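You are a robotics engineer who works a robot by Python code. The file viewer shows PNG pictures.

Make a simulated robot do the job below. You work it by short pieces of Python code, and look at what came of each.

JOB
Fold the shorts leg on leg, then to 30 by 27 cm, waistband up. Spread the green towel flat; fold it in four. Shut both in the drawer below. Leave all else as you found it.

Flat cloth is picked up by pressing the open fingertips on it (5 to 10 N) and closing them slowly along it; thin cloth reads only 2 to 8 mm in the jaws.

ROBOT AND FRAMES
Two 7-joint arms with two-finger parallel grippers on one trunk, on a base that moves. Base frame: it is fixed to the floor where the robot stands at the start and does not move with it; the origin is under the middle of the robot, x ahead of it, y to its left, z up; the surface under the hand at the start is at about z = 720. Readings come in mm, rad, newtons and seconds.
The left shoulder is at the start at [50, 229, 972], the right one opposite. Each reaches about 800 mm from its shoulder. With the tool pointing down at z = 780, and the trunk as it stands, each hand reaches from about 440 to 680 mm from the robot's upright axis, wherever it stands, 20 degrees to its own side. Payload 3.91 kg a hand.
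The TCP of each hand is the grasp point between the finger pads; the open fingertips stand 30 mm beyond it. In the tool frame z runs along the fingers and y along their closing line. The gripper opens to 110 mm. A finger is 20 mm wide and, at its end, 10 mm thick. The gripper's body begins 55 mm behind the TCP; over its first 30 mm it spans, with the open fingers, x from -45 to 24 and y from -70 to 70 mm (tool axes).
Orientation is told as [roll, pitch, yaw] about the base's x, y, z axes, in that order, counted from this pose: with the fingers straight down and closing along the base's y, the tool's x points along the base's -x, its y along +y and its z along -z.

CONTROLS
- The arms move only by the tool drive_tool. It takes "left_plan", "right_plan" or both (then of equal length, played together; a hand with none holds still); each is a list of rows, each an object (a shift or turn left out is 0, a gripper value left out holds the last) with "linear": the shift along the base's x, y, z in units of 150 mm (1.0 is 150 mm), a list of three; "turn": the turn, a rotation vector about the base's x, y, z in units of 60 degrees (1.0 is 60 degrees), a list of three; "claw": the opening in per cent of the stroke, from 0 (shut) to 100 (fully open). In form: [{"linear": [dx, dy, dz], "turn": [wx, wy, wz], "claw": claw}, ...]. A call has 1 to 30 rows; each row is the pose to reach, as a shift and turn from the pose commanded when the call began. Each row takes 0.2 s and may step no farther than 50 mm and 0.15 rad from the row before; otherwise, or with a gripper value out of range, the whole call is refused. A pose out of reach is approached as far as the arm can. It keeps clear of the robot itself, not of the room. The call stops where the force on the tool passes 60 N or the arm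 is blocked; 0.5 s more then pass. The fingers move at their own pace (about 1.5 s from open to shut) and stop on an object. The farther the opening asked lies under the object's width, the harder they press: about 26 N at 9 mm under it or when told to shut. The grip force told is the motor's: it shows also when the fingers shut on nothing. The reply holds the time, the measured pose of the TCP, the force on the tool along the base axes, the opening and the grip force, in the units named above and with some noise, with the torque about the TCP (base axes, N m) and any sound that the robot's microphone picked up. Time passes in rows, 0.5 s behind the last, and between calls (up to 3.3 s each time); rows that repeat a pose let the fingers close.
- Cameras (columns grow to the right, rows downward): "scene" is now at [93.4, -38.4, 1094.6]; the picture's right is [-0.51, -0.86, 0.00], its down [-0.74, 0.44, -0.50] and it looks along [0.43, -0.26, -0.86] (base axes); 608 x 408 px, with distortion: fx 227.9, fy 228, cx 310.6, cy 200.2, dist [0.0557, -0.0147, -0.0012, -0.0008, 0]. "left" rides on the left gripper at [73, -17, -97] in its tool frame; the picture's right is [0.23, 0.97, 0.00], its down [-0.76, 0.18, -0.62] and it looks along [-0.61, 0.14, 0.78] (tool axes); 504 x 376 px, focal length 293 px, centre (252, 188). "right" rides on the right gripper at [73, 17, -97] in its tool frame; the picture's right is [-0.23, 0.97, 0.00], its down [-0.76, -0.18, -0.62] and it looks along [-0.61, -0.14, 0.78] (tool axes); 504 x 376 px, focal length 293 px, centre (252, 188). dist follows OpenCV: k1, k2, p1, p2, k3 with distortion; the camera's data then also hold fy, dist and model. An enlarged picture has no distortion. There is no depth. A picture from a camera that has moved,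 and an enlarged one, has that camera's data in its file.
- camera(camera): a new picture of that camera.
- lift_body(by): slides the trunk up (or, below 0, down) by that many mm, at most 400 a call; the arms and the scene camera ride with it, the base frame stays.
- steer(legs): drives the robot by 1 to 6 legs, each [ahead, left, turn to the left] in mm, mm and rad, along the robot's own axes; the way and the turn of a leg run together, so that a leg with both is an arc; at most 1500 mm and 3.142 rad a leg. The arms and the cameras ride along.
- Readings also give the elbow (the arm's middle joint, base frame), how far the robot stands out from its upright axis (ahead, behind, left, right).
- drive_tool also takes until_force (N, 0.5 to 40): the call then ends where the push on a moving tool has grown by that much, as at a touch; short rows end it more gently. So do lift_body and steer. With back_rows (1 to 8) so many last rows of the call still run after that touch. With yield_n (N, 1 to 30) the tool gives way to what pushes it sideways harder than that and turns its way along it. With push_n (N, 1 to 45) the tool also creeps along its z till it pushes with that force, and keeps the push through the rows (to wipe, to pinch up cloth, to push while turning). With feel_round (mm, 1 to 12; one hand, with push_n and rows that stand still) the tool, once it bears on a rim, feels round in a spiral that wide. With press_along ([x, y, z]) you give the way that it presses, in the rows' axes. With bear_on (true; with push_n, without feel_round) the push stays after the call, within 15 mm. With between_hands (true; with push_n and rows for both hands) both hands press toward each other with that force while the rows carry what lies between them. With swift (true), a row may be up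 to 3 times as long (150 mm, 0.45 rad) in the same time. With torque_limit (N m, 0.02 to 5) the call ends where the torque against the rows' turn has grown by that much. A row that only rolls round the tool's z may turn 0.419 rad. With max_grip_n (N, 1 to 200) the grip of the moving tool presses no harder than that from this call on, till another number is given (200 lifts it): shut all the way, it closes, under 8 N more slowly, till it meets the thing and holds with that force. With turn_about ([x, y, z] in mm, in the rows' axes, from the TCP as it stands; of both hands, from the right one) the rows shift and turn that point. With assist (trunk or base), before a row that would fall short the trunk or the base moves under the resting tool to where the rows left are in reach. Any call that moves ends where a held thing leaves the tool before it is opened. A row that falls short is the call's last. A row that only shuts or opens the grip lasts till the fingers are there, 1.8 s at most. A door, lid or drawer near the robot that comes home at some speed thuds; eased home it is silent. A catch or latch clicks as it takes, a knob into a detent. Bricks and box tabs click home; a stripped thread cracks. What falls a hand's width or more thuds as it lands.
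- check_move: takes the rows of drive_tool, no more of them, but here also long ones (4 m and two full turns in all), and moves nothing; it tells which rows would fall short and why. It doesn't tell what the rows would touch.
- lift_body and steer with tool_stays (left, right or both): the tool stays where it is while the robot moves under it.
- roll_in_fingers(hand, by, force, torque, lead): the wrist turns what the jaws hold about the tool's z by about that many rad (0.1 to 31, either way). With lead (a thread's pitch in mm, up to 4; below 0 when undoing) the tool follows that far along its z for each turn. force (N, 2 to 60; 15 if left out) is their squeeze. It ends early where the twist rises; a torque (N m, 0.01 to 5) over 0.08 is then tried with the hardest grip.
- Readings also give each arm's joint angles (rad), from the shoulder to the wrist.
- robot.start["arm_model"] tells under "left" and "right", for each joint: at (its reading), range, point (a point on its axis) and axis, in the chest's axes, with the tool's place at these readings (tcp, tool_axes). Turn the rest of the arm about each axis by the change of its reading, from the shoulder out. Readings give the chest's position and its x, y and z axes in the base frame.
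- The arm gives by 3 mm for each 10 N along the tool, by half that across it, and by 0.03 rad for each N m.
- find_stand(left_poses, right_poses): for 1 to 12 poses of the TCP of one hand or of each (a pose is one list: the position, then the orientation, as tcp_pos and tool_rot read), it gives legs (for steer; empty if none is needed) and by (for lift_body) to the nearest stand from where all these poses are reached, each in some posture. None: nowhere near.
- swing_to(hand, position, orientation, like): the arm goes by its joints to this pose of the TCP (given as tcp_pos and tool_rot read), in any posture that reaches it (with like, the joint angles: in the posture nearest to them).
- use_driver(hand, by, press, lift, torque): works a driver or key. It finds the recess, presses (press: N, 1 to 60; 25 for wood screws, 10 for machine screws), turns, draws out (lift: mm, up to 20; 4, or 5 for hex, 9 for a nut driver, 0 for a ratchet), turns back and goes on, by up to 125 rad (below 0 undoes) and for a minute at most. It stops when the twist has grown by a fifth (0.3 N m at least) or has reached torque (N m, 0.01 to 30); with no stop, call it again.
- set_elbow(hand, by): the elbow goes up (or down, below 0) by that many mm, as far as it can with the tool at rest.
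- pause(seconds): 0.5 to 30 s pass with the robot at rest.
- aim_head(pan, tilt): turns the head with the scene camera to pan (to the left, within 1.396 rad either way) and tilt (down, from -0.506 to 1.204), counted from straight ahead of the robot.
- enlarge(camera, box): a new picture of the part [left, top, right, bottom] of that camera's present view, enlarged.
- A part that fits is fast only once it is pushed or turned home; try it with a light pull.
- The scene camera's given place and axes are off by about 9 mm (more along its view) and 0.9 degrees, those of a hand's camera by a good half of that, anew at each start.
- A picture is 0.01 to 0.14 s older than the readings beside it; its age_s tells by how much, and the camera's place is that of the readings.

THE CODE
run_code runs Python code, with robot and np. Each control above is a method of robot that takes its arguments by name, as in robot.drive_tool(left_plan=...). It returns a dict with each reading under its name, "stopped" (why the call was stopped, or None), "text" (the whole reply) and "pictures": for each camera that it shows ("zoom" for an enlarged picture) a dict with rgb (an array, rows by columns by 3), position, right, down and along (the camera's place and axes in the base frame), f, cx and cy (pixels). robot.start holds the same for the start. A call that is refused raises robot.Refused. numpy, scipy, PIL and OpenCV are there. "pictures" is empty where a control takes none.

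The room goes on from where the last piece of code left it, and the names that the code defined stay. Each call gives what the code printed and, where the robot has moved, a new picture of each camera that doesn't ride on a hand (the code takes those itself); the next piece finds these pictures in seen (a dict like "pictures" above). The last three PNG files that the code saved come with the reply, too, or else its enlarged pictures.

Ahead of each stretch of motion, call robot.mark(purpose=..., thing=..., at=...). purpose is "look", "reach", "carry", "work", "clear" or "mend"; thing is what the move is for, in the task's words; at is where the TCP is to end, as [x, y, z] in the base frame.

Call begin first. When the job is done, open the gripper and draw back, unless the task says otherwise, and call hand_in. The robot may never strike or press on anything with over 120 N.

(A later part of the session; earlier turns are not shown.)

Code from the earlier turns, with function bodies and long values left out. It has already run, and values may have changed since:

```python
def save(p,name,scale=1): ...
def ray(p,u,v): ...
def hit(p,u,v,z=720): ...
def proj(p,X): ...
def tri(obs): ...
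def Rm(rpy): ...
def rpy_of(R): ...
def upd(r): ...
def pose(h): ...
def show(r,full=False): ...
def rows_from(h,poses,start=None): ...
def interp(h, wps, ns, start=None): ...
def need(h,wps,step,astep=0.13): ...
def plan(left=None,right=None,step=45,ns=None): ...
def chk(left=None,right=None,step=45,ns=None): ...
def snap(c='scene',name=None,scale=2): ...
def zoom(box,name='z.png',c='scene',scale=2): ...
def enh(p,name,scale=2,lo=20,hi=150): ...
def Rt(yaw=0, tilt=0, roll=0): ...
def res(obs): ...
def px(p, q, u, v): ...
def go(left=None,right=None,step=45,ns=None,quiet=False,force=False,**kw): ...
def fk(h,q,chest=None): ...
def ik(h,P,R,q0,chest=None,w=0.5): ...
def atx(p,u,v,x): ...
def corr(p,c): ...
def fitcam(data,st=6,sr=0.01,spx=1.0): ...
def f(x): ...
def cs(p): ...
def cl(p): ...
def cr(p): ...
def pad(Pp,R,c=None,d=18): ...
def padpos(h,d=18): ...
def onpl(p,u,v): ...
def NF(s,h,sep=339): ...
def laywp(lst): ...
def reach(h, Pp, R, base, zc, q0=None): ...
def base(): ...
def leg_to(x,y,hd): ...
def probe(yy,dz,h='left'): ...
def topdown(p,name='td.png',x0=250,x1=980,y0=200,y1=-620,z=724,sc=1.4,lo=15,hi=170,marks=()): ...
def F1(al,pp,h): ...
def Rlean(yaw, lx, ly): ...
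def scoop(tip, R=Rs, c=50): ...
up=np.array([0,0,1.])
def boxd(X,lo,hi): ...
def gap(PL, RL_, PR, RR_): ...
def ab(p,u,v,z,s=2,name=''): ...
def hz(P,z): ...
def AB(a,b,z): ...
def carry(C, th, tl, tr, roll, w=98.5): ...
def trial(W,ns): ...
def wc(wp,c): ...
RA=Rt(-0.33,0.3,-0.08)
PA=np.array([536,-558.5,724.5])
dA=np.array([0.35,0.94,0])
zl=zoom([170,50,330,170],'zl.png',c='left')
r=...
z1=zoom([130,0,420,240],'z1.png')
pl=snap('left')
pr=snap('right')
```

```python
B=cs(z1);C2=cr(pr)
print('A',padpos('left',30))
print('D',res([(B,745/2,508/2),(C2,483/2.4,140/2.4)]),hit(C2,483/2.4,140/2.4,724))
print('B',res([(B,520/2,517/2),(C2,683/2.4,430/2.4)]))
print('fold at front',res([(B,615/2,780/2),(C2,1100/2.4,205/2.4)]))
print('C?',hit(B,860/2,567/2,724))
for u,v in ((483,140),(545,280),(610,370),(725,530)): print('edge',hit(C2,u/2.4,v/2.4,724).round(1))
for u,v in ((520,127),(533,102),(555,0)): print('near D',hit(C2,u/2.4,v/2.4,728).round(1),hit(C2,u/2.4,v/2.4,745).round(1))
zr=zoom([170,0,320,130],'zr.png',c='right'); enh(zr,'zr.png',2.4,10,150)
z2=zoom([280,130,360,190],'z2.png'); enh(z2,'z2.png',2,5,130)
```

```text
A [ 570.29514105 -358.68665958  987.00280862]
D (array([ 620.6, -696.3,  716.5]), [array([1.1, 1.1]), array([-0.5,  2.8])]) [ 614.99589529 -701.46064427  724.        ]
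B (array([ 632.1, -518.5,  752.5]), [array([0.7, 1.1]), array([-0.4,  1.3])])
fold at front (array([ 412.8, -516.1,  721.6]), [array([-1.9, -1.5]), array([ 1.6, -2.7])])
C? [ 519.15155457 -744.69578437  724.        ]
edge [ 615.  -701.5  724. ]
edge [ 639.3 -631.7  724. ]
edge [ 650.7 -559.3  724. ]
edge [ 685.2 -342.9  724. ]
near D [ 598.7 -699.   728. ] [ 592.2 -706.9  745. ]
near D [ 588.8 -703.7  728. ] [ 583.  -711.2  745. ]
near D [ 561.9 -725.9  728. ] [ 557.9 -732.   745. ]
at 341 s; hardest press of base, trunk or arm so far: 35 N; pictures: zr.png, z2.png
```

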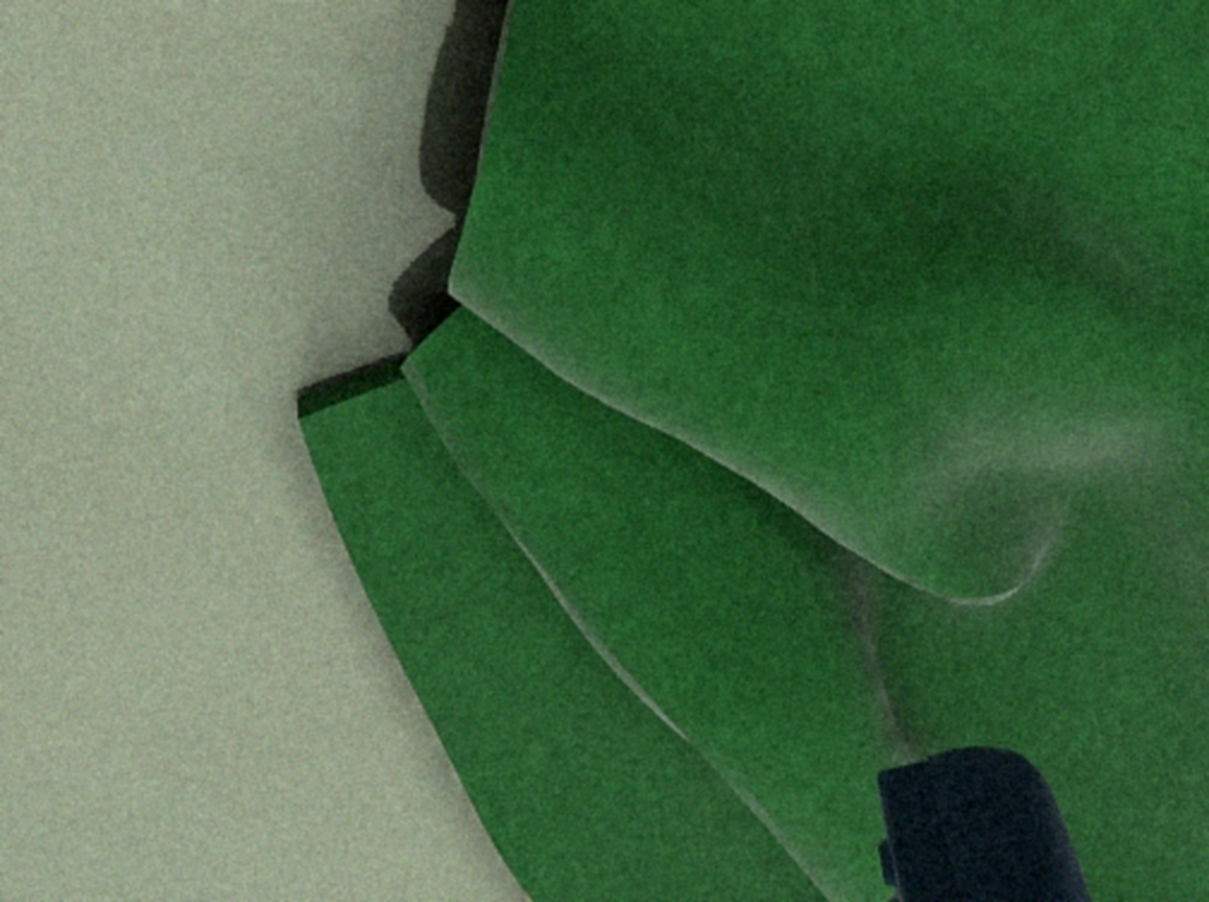

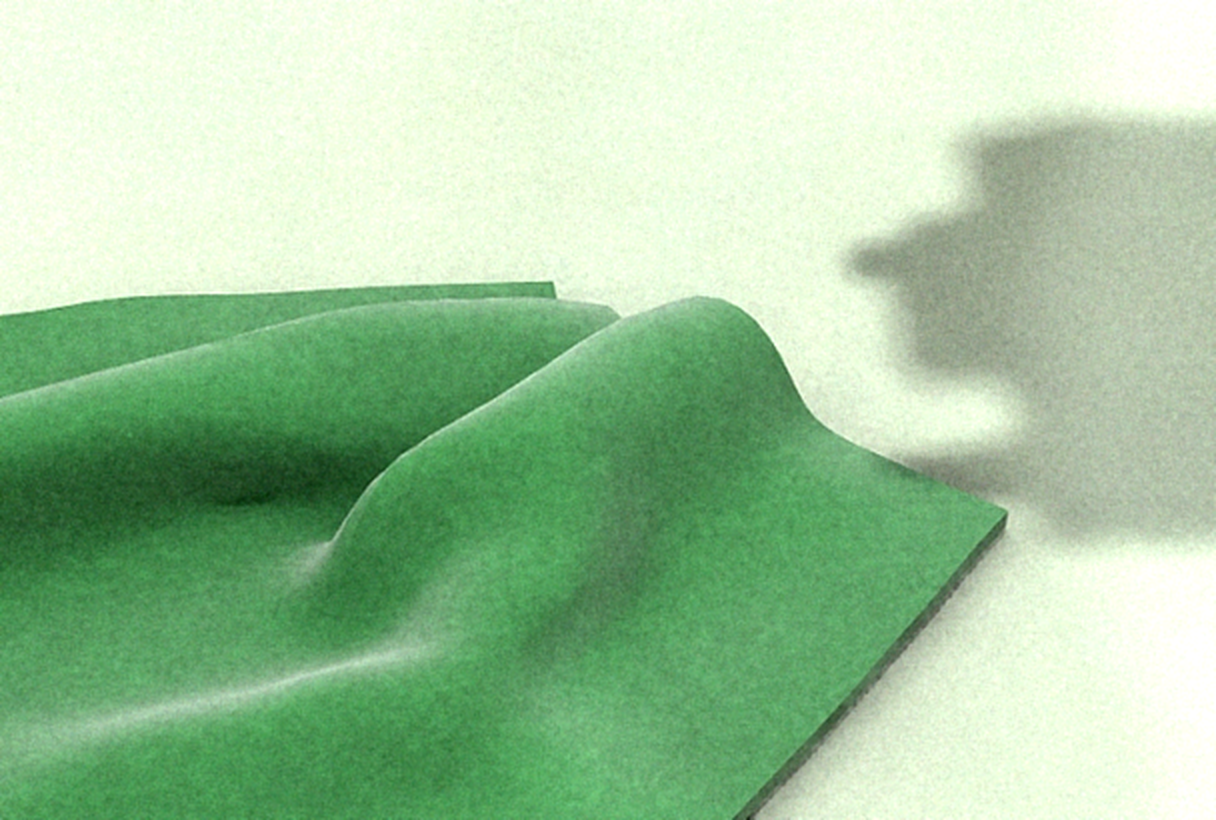

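```python
RD=Rt(0.1,0.25,0.08); PD=np.array([614,-690,724.5])
robot.mark(purpose='reach',thing='green towel (corner at the other end of the long edge)',at=pad(PD,RD,40,30)[0].round().tolist())
PAh=padpos('left',30)
r=go(left=[pad(PAh,Rt(0.0,0.45,-0.15),0,30),pad(PAh,Rt(-0.25,0.5,-0.1),0,30)],right=[pad(PD+[3,0,65],RD,40,30),pad(PD+[3,0,30],RD,40,30)],ns=[9,2])
pr=snap('right'); enh(pr,'r.png',2.4,10,150)
```

```text
t 343.8 stopped: None
  left [ 557.5 -352.4 1013.5] [-0.103 -0.497 -0.246] F [-0.2, 0.4, 0.0] open 2.4 g 26.0 elb [ 351.  -62. 1067.]
  right [ 609.8 -693.3  783.1] [ 0.08  -0.251  0.098] F [0.2, 0.6, -0.2] open 43.8 g 0.0 elb [ 330. -888. 1034.]
  base [49.7, -454.2, 0.004] chest [50.2, -454.6, 985.2]
  > left joints allow a turn about the tool's z of: [3.84, -2.094]
  > right joints allow a turn about the tool's z of: [2.443, -3.491]
  > hardest press of base, trunk or arm so far: 35 N
  > stops so far: 3
at 344 s; hardest press of base, trunk or arm so far: 35 N; pictures: scene, r.png
```

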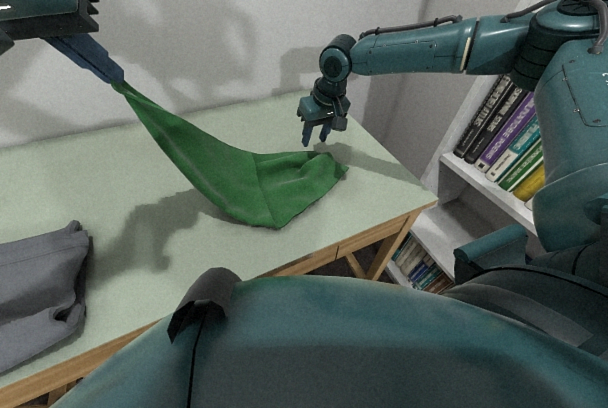

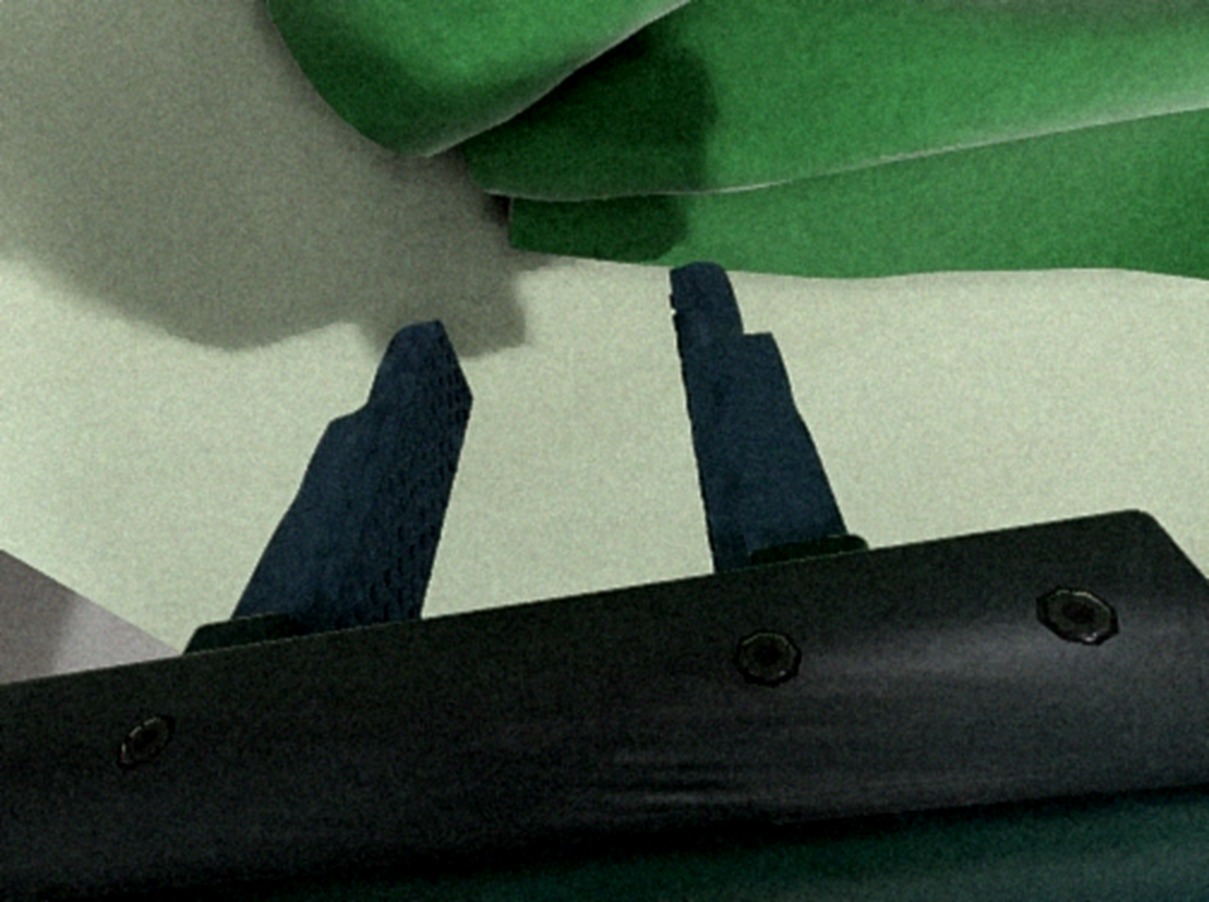

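```python
C3=cr(pr)
print('D',hit(C3,511/2.4,247/2.4,724).round(1),res([(C2,483/2.4,142/2.4),(C3,511/2.4,247/2.4)]))
for u,v in ((670,266),(850,279)): print('edge',hit(C3,u/2.4,v/2.4,724).round(1))
for u,v in ((510,198),(670,195),(850,166)): print('roll',hit(C3,u/2.4,v/2.4,733).round(1))
```

```text
D [ 615.5 -698.5  724. ] (array([ 617.6, -698.9,  720.4]), [array([-0.2,  0.5]), array([-0.4, -0.7])])
edge [ 628.1 -663.1  724. ]
edge [ 641.5 -617.7  724. ]
roll [ 598.1 -695.5  733. ]
roll [ 603.4 -664.1  733. ]
roll [ 603.8 -627.6  733. ]
at 344 s; hardest press of base, trunk or arm so far: 35 N; pictures: none, as the robot has not moved
```

```python
RD=Rt(0.0,0.25,0.08); PD=np.array([617.5,-687,724.5])
r=go(right=[pad(PD+[2,0,12],RD,40,30),pad(PD,RD,40,30)],ns=[1,1],quiet=True)
if not r['stopped']:
    r=upd(robot.drive_tool(right_plan=[{}]*2,push_n=6)); show(r)
    pr=snap('right'); enh(pr,'r.png',2.4,10,150)
    r=upd(robot.drive_tool(right_plan=[{'claw':0}],push_n=6)); show(r)
print(padpos('right',30))
zr=zoom([150,50,310,170],'zr.png',c='right'); enh(zr,'zr.png',2.4,5,120)
```

```text
t 345.6 stopped: None
  left [ 557.3 -352.4 1013.7] [-0.103 -0.498 -0.243] F [-0.4, 0.4, 0.2] open 2.4 g 25.7 elb [ 351.  -62. 1067.]
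  right [ 610.4 -689.   751.1] [ 0.079 -0.253  0.002] F [-0.9, -0.7, 2.1] open 44.1 g 0.3 elb [ 337. -882. 1022.]
  base [49.6, -454.2, 0.004] chest [49.8, -454.5, 985.2]
  > right joints allow a turn about the tool's z of: [2.269, -3.665]
  > hardest press of base, trunk or arm so far: 35 N
  > stops so far: 3
t 347.1 stopped: None
  left [ 557.2 -352.  1013.5] [-0.103 -0.499 -0.243] F [0.0, 0.3, -0.1] open 2.4 g 25.8 elb [ 351.  -62. 1066.]
  right [ 611.6 -687.   750.7] [ 0.086 -0.255  0.   ] F [0.4, 2.5, 6.7] open 4.2 g 25.8 elb [ 338. -881. 1021.]
  base [49.7, -454.2, 0.004] chest [49.8, -454.3, 985.2]
  > right joints allow a turn about the tool's z of: [2.269, -3.665]
  > hardest press of base, trunk or arm so far: 35 N
  > stops so far: 3
[ 619.1393954  -684.4231791   721.77738755]
at 347 s; hardest press of base, trunk or arm so far: 35 N; pictures: scene, r.png, zr.png
```

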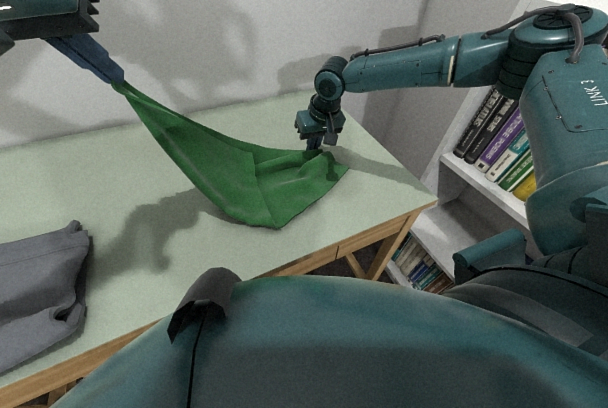

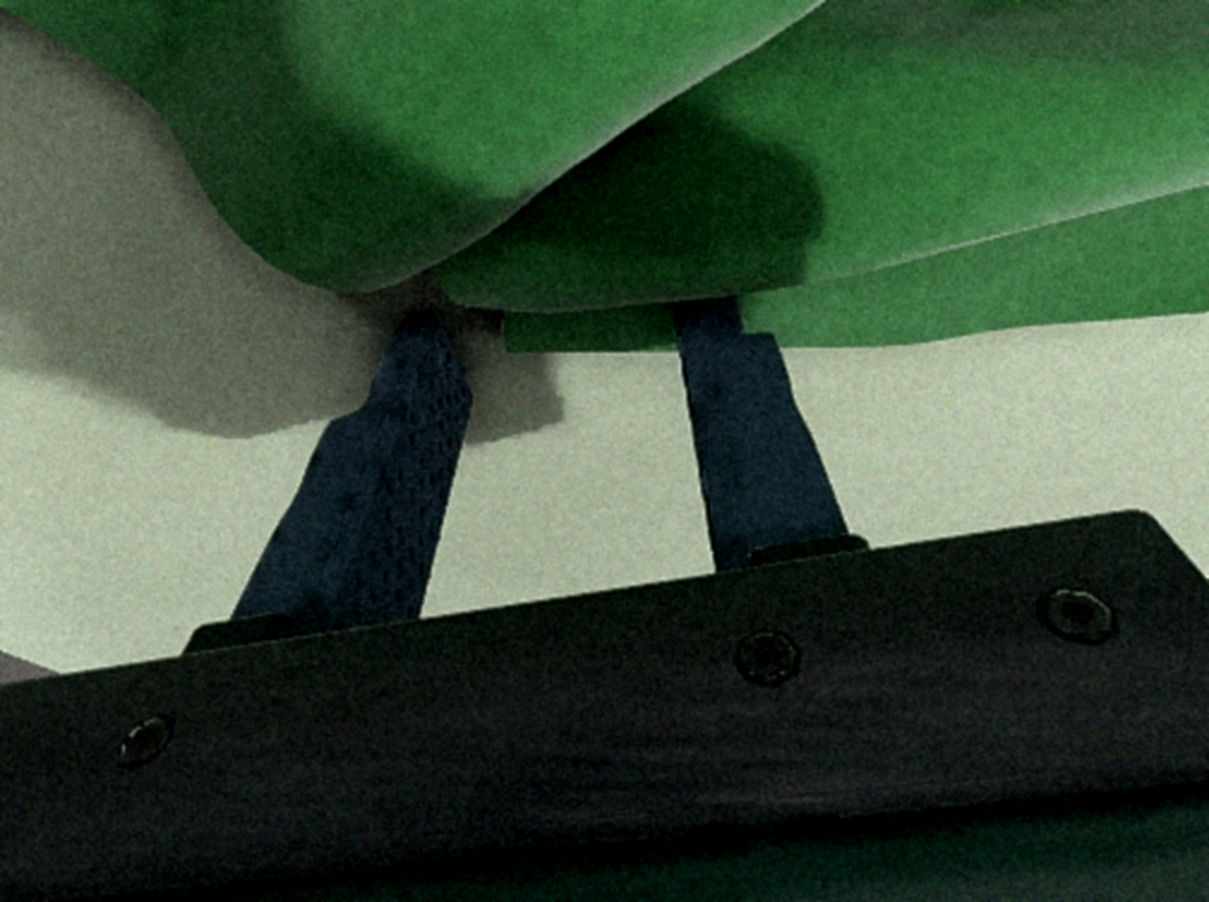

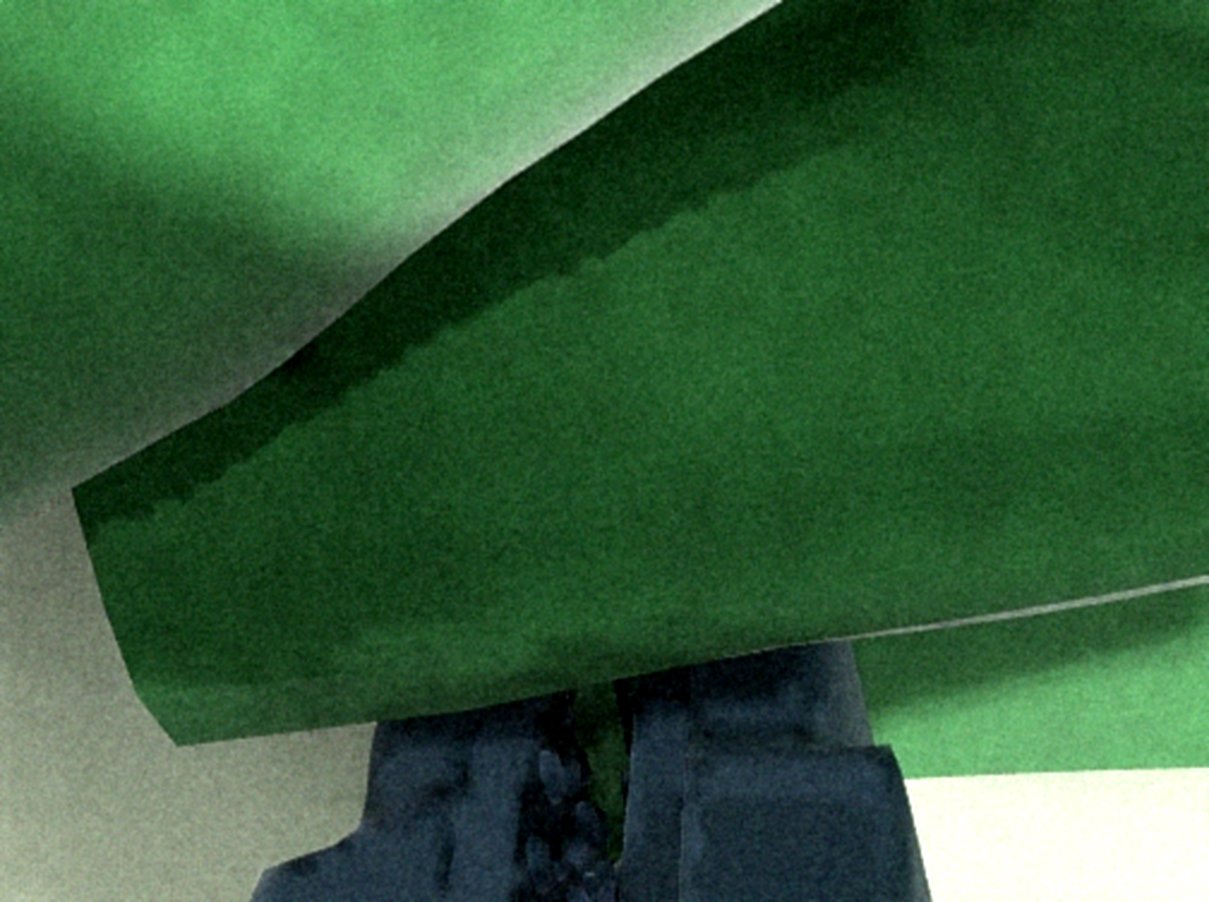

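```python
robot.mark(purpose='work',thing='green towel (lift and open it)',at=[530,-660,1070])
r=go(left=[pad([570,-352,990],Rt(-0.35,0.48,-0.05),0,30),pad([545,-245,1045],Rt(-1.45,0.3,0.5),0,30)],
     right=[pad([621,-683,770],Rt(0.1,0.25,0.05),0,30),pad([552,-665,1045],Rt(1.45,0.25,-0.55),0,30)],ns=[2,11])
p=snap('scene'); enh(p,'s0.png',2,5,170)
pl=snap('left'); enh(pl,'l.png',2.4,10,170)
pr=snap('right'); enh(pr,'r.png',2.4,10,170)
```

```text
t 350.2 stopped: None
  left [ 530.5 -239.3 1069.7] [ 0.501 -0.3   -1.455] F [0.0, 0.3, 0.1] open 2.4 g 26.2 elb [ 289.    7. 1066.]
  right [ 535.5 -670.7 1065.8] [-0.555 -0.243  1.45 ] F [0.3, 1.2, -0.7] open 3.9 g 26.1 elb [ 253. -917. 1121.]
  base [49.7, -454.2, 0.004] chest [50.3, -454.5, 985.2]
  > left joints allow a turn about the tool's z of: [2.443, -3.491]
  > right joints allow a turn about the tool's z of: [3.491, -2.443]
  > hardest press of base, trunk or arm so far: 35 N
  > stops so far: 3
at 352 s; hardest press of base, trunk or arm so far: 35 N; pictures: scene, s0.png, l.png, r.png
```

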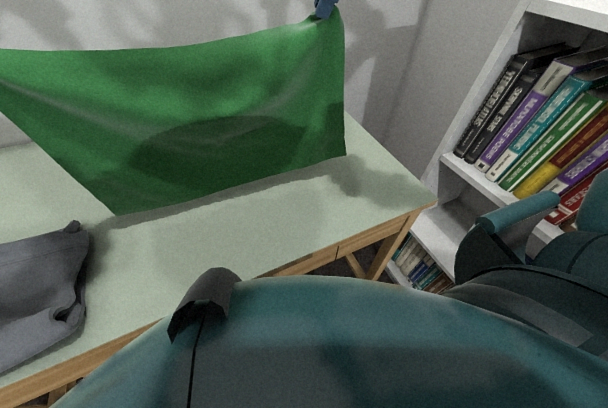

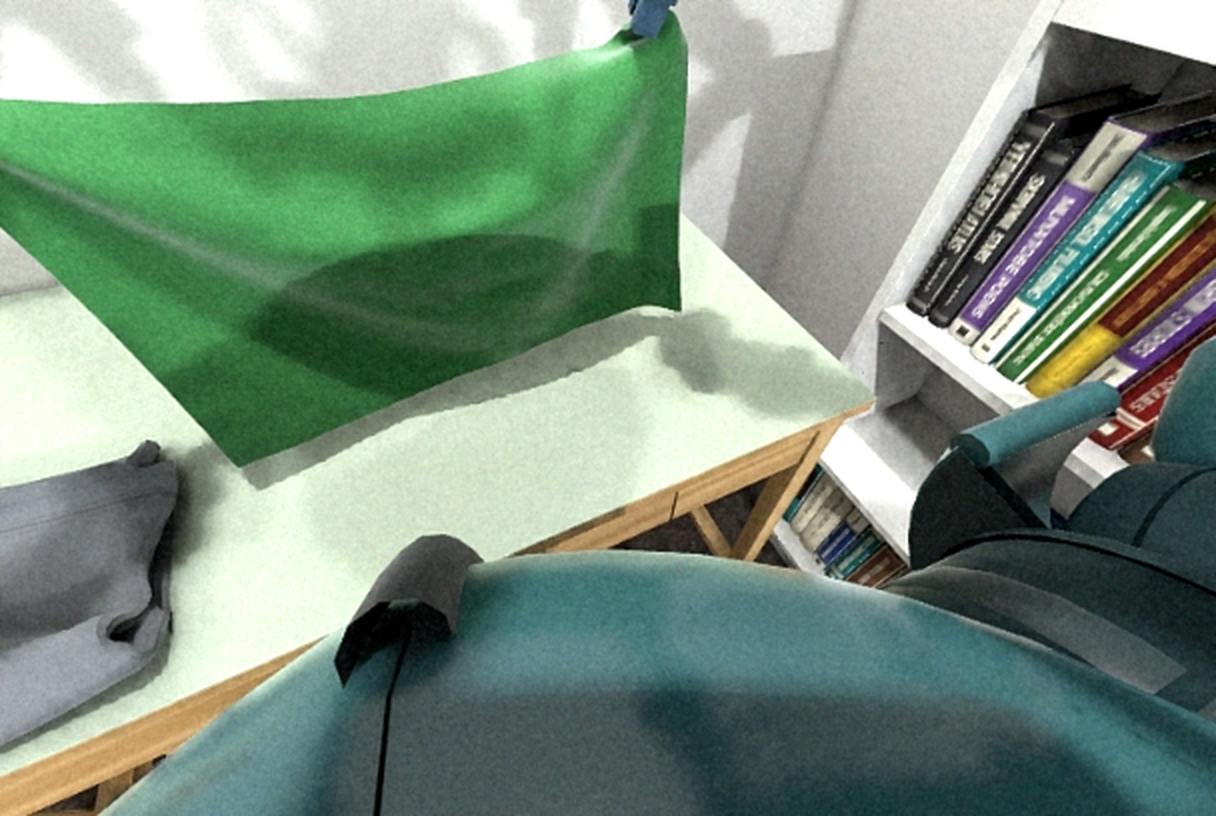

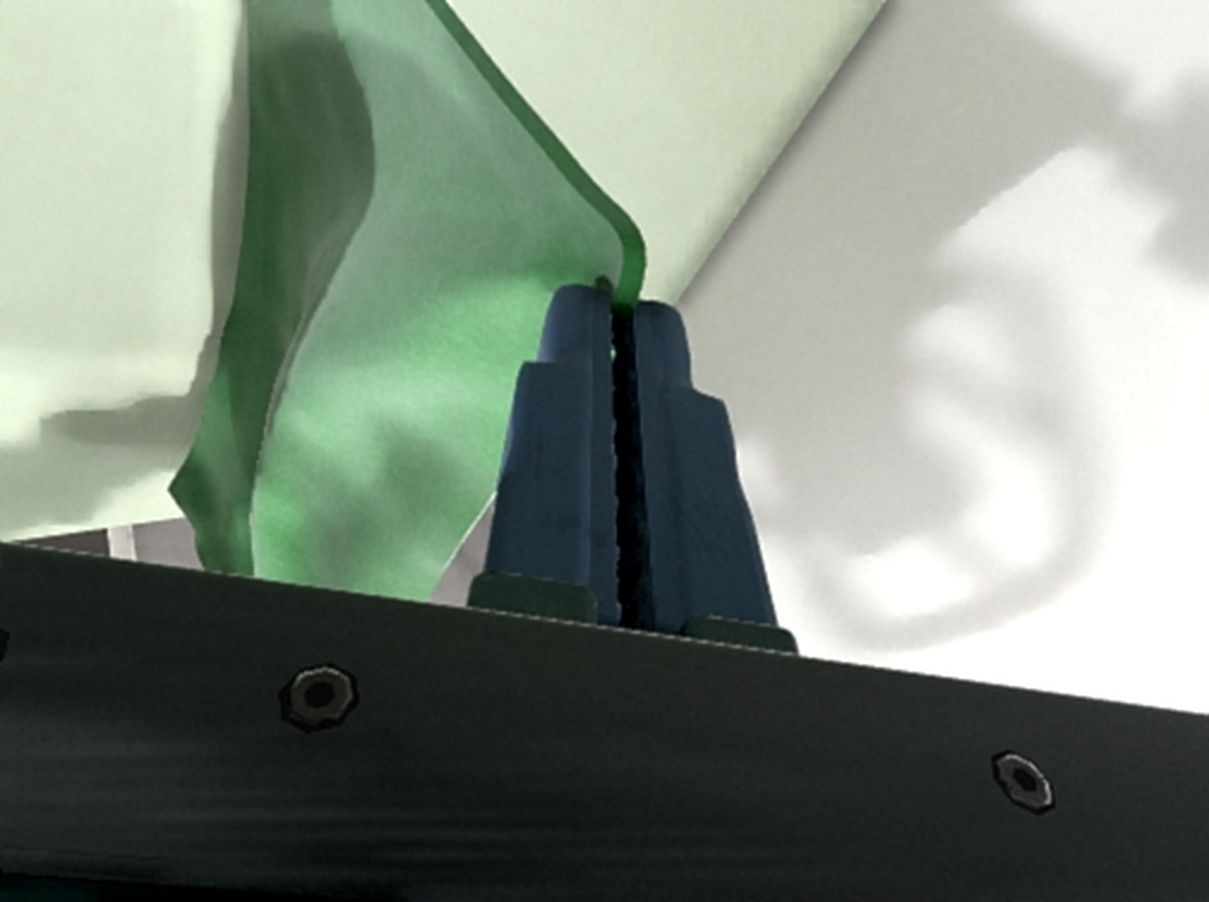

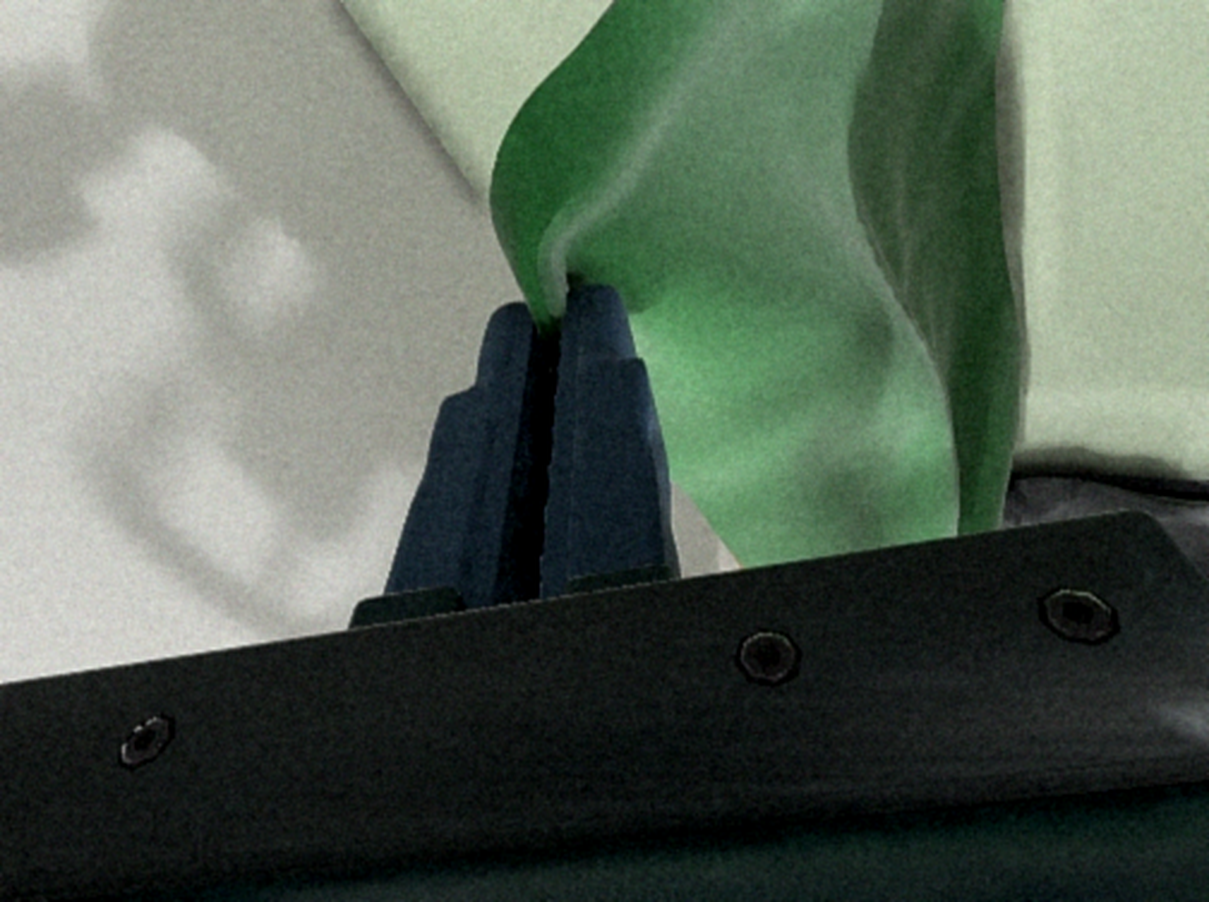

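```python
B=cs(p);A2=cl(pl)
for u,v,n in ((242,467,'BL'),(681,311,'BR'),(450,378,'bottom mid'),(300,100,'top mid'),(150,102,'top l'),(500,72,'top r'),(687,50,'TR')):
    print(n,atx(B,u/2,v/2,548).round(0))
print('BR',res([(B,681/2,311/2),(A2,170/2.4,490/2.4)]))
print(padpos('left',30),padpos('right',30))
for u,v in ((883,310),(1050,410),(1048,22)): print('shelf',hit(B,u/2,v/2,740).round(0),atx(B,u/2,v/2,480).round(0))
```

```text
BL [ 548. -202.  690.]
BR [ 548. -732.  748.]
bottom mid [ 548. -433.  740.]
top mid [ 548. -416. 1018.]
top l [ 548. -339. 1024.]
top r [ 548. -549. 1023.]
TR [ 548. -702. 1023.]
BR (array([ 505.8, -705.5,  793.2]), [array([ 0.4, -1.7]), array([-1.4, -1.8])])
[ 545.71101688 -245.35917868 1044.56215365] [ 551.93238566 -666.51467118 1041.05207637]
shelf [ 456. -984.  740.] [  480. -1024.   709.]
shelf [  257. -1028.   740.] [  480. -2127.   -49.]
shelf [ 1352. -2423.   740.] [  480. -1017.  1026.]
at 352 s; hardest press of base, trunk or arm so far: 35 N; pictures: none, as the robot has not moved
```

```python
def tw(x,z,roll,sp=429,yc=-455,tl=0.3,tr=0.3,c=0):
    return pad([x-0.037*sp/2,yc+sp/2,z],Rt(-1.5,tl,roll),c,30),pad([x+0.037*sp/2,yc-sp/2,z],Rt(1.55,tr,-roll),c,30)
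robot.mark(purpose='work',thing='green towel (spread flat)',at=[655,-670,765])
r=upd(robot.steer(legs=[leg_to(-45,-440,0.0)])); show(r)
W=[tw(365,1030,0.25,yc=-452,tr=0.2),tw(368,990,0.22,yc=-455,tr=0.2),tw(440,950,0.25,yc=-460,tr=0.25),tw(660,738,0.5,yc=-465,sp=431)]
chk(left=[w_[0] for w_ in W],right=[w_[1] for w_ in W],ns=[3,2,3,10]);
```

```text
t 353.3 stopped: None
  left [ 438.6 -227.9 1069.9] [ 0.501 -0.302 -1.459] F [-0.1, 0.2, 0.0] open 2.4 g 26.2 elb [ 199.   19. 1066.]
  right [ 441.7 -659.3 1066.3] [-0.553 -0.244  1.442] F [0.0, 1.3, -0.6] open 3.9 g 26.5 elb [ 158. -904. 1121.]
  base [-41.4, -438.7, -0.003] chest [-42.9, -440.2, 985.1]
  > hardest press of base, trunk or arm so far: 35 N
  > stops so far: 3
every row is in reach
at 353 s; hardest press of base, trunk or arm so far: 35 N; pictures: scene
```

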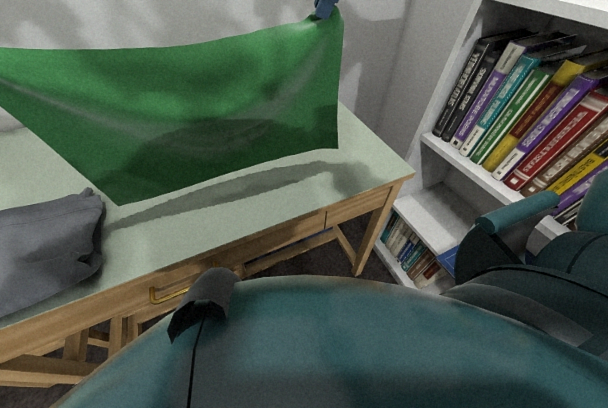

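```python
r=go(left=[w_[0] for w_ in W],right=[w_[1] for w_ in W],ns=[3,2,3,11])
z1=zoom([90,100,400,310],'z1.png'); enh(z1,'z1.png',2,5,150)
pl=snap('left'); enh(pl,'l.png',2.4,10,170)
pr=snap('right'); enh(pr,'r.png',2.4,10,170)
```

```text
t 361.3 stopped: None
  left [ 636.2 -242.8  762.2] [ 0.497 -0.297 -1.499] F [-0.1, 0.4, 0.5] open 2.4 g 26.4 elb [276. -63. 938.]
  right [ 652.8 -687.9  762.8] [-0.497 -0.302  1.552] F [-0.1, 1.2, -0.4] open 3.9 g 26.0 elb [ 278. -820.  978.]
  base [-41.9, -438.7, -0.003] chest [-43.3, -440.1, 987.2]
  > left joints allow a turn about the tool's z of: [2.094, -4.014]
  > right joints allow a turn about the tool's z of: [4.363, -1.745]
  > hardest press of base, trunk or arm so far: 35 N
  > stops so far: 3
at 361 s; hardest press of base, trunk or arm so far: 35 N; pictures: scene, z1.png, l.png, r.png
```

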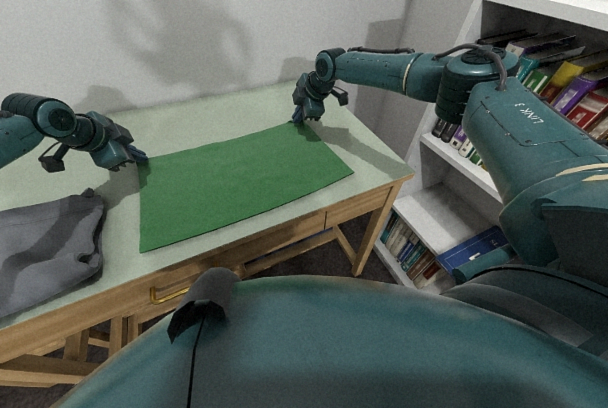

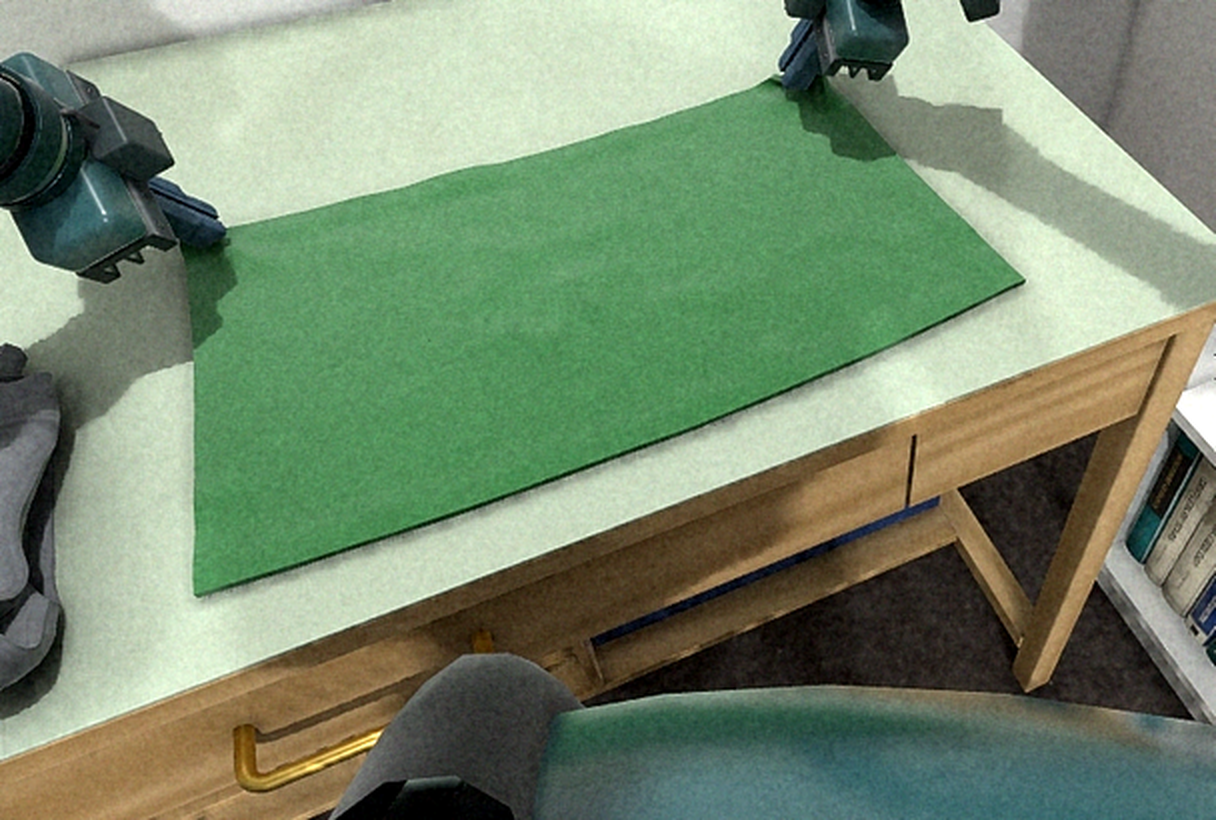

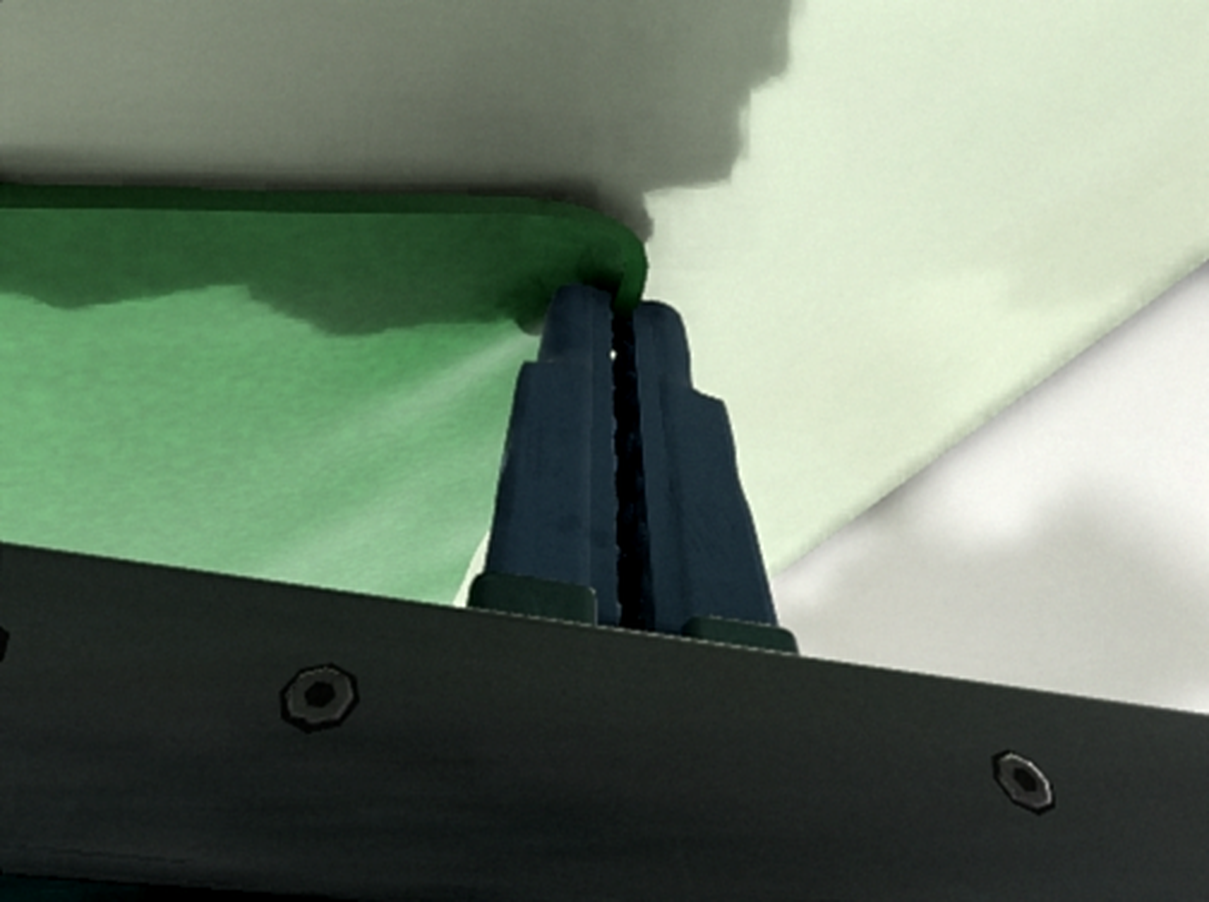

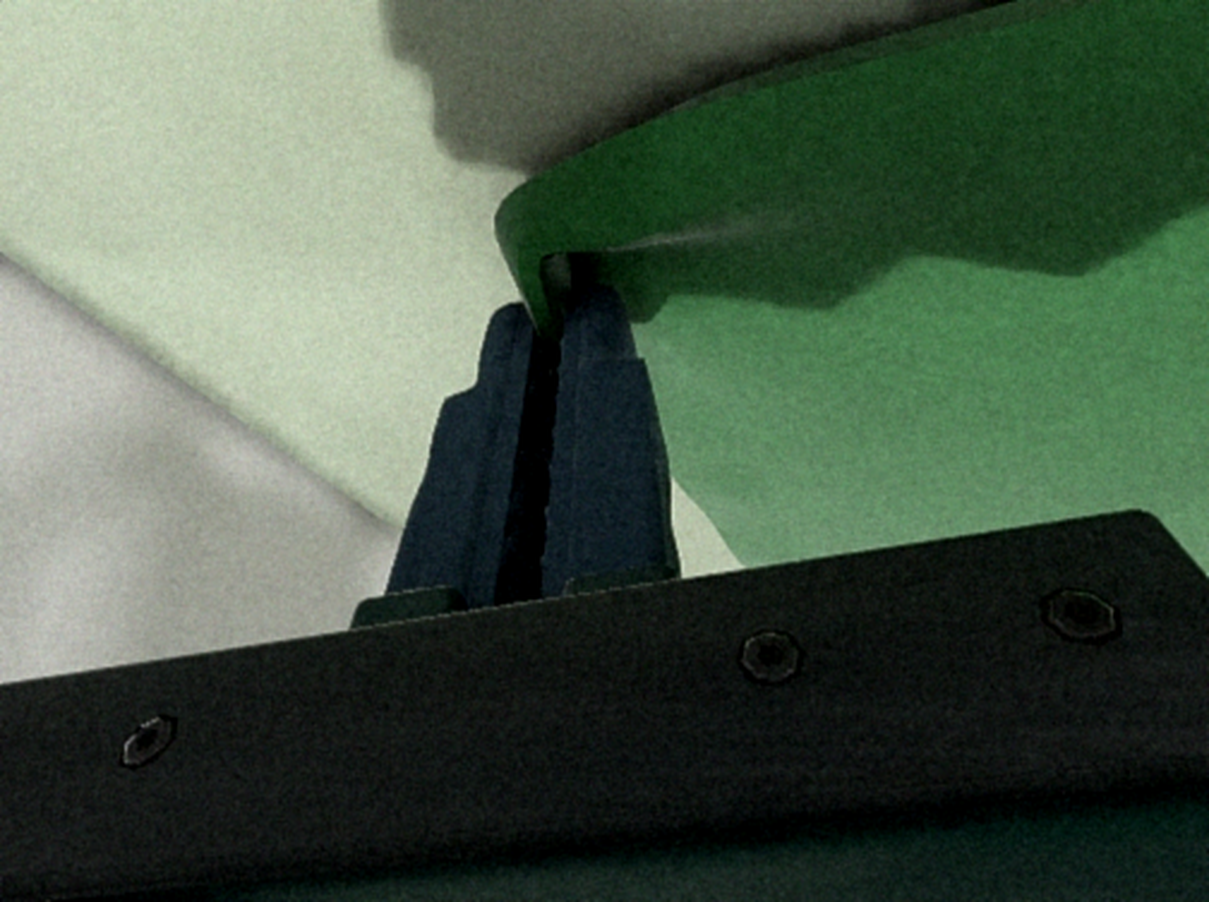

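```python
robot.mark(purpose='clear',thing='green towel (spread flat)',at=[665,-690,800])
W=[tw(663,735,0.48,yc=-465,sp=434,c=25),tw(690,734,0.48,yc=-465,sp=456,c=35),tw(685,775,0.45,yc=-468,sp=456,c=40)]
r=go(left=[w_[0] for w_ in W],right=[w_[1] for w_ in W],ns=[2,3,2])
z1=zoom([110,100,380,280],'z1.png'); enh(z1,'z1.png',2,5,150)
topdown(cs(z1),'td.png',x0=300,x1=760,y0=-150,y1=-800,z=723,sc=1.85,lo=5,hi=150)
pl=snap('left'); enh(pl,'l.png',2.4,10,170)
pr=snap('right'); enh(pr,'r.png',2.4,10,170)
```

```text
t 363.5 stopped: None
  left [ 663.8 -232.9  801.5] [ 0.452 -0.306 -1.505] F [0.0, 0.6, 0.3] open 44.1 g 0.1 elb [292. -92. 955.]
  right [ 679.8 -704.   801.1] [-0.456 -0.3    1.545] F [0.1, 0.8, -0.4] open 43.8 g 0.0 elb [ 296. -781.  983.]
  base [-41.9, -438.7, -0.003] chest [-43.2, -440.2, 987.1]
  > left joints allow a turn about the tool's z of: [1.92, -4.014]
  > right joints allow a turn about the tool's z of: [4.538, -1.571]
  > hardest press of base, trunk or arm so far: 35 N
  > stops so far: 3
at 364 s; hardest press of base, trunk or arm so far: 35 N; pictures: scene, td.png, l.png, r.png
```

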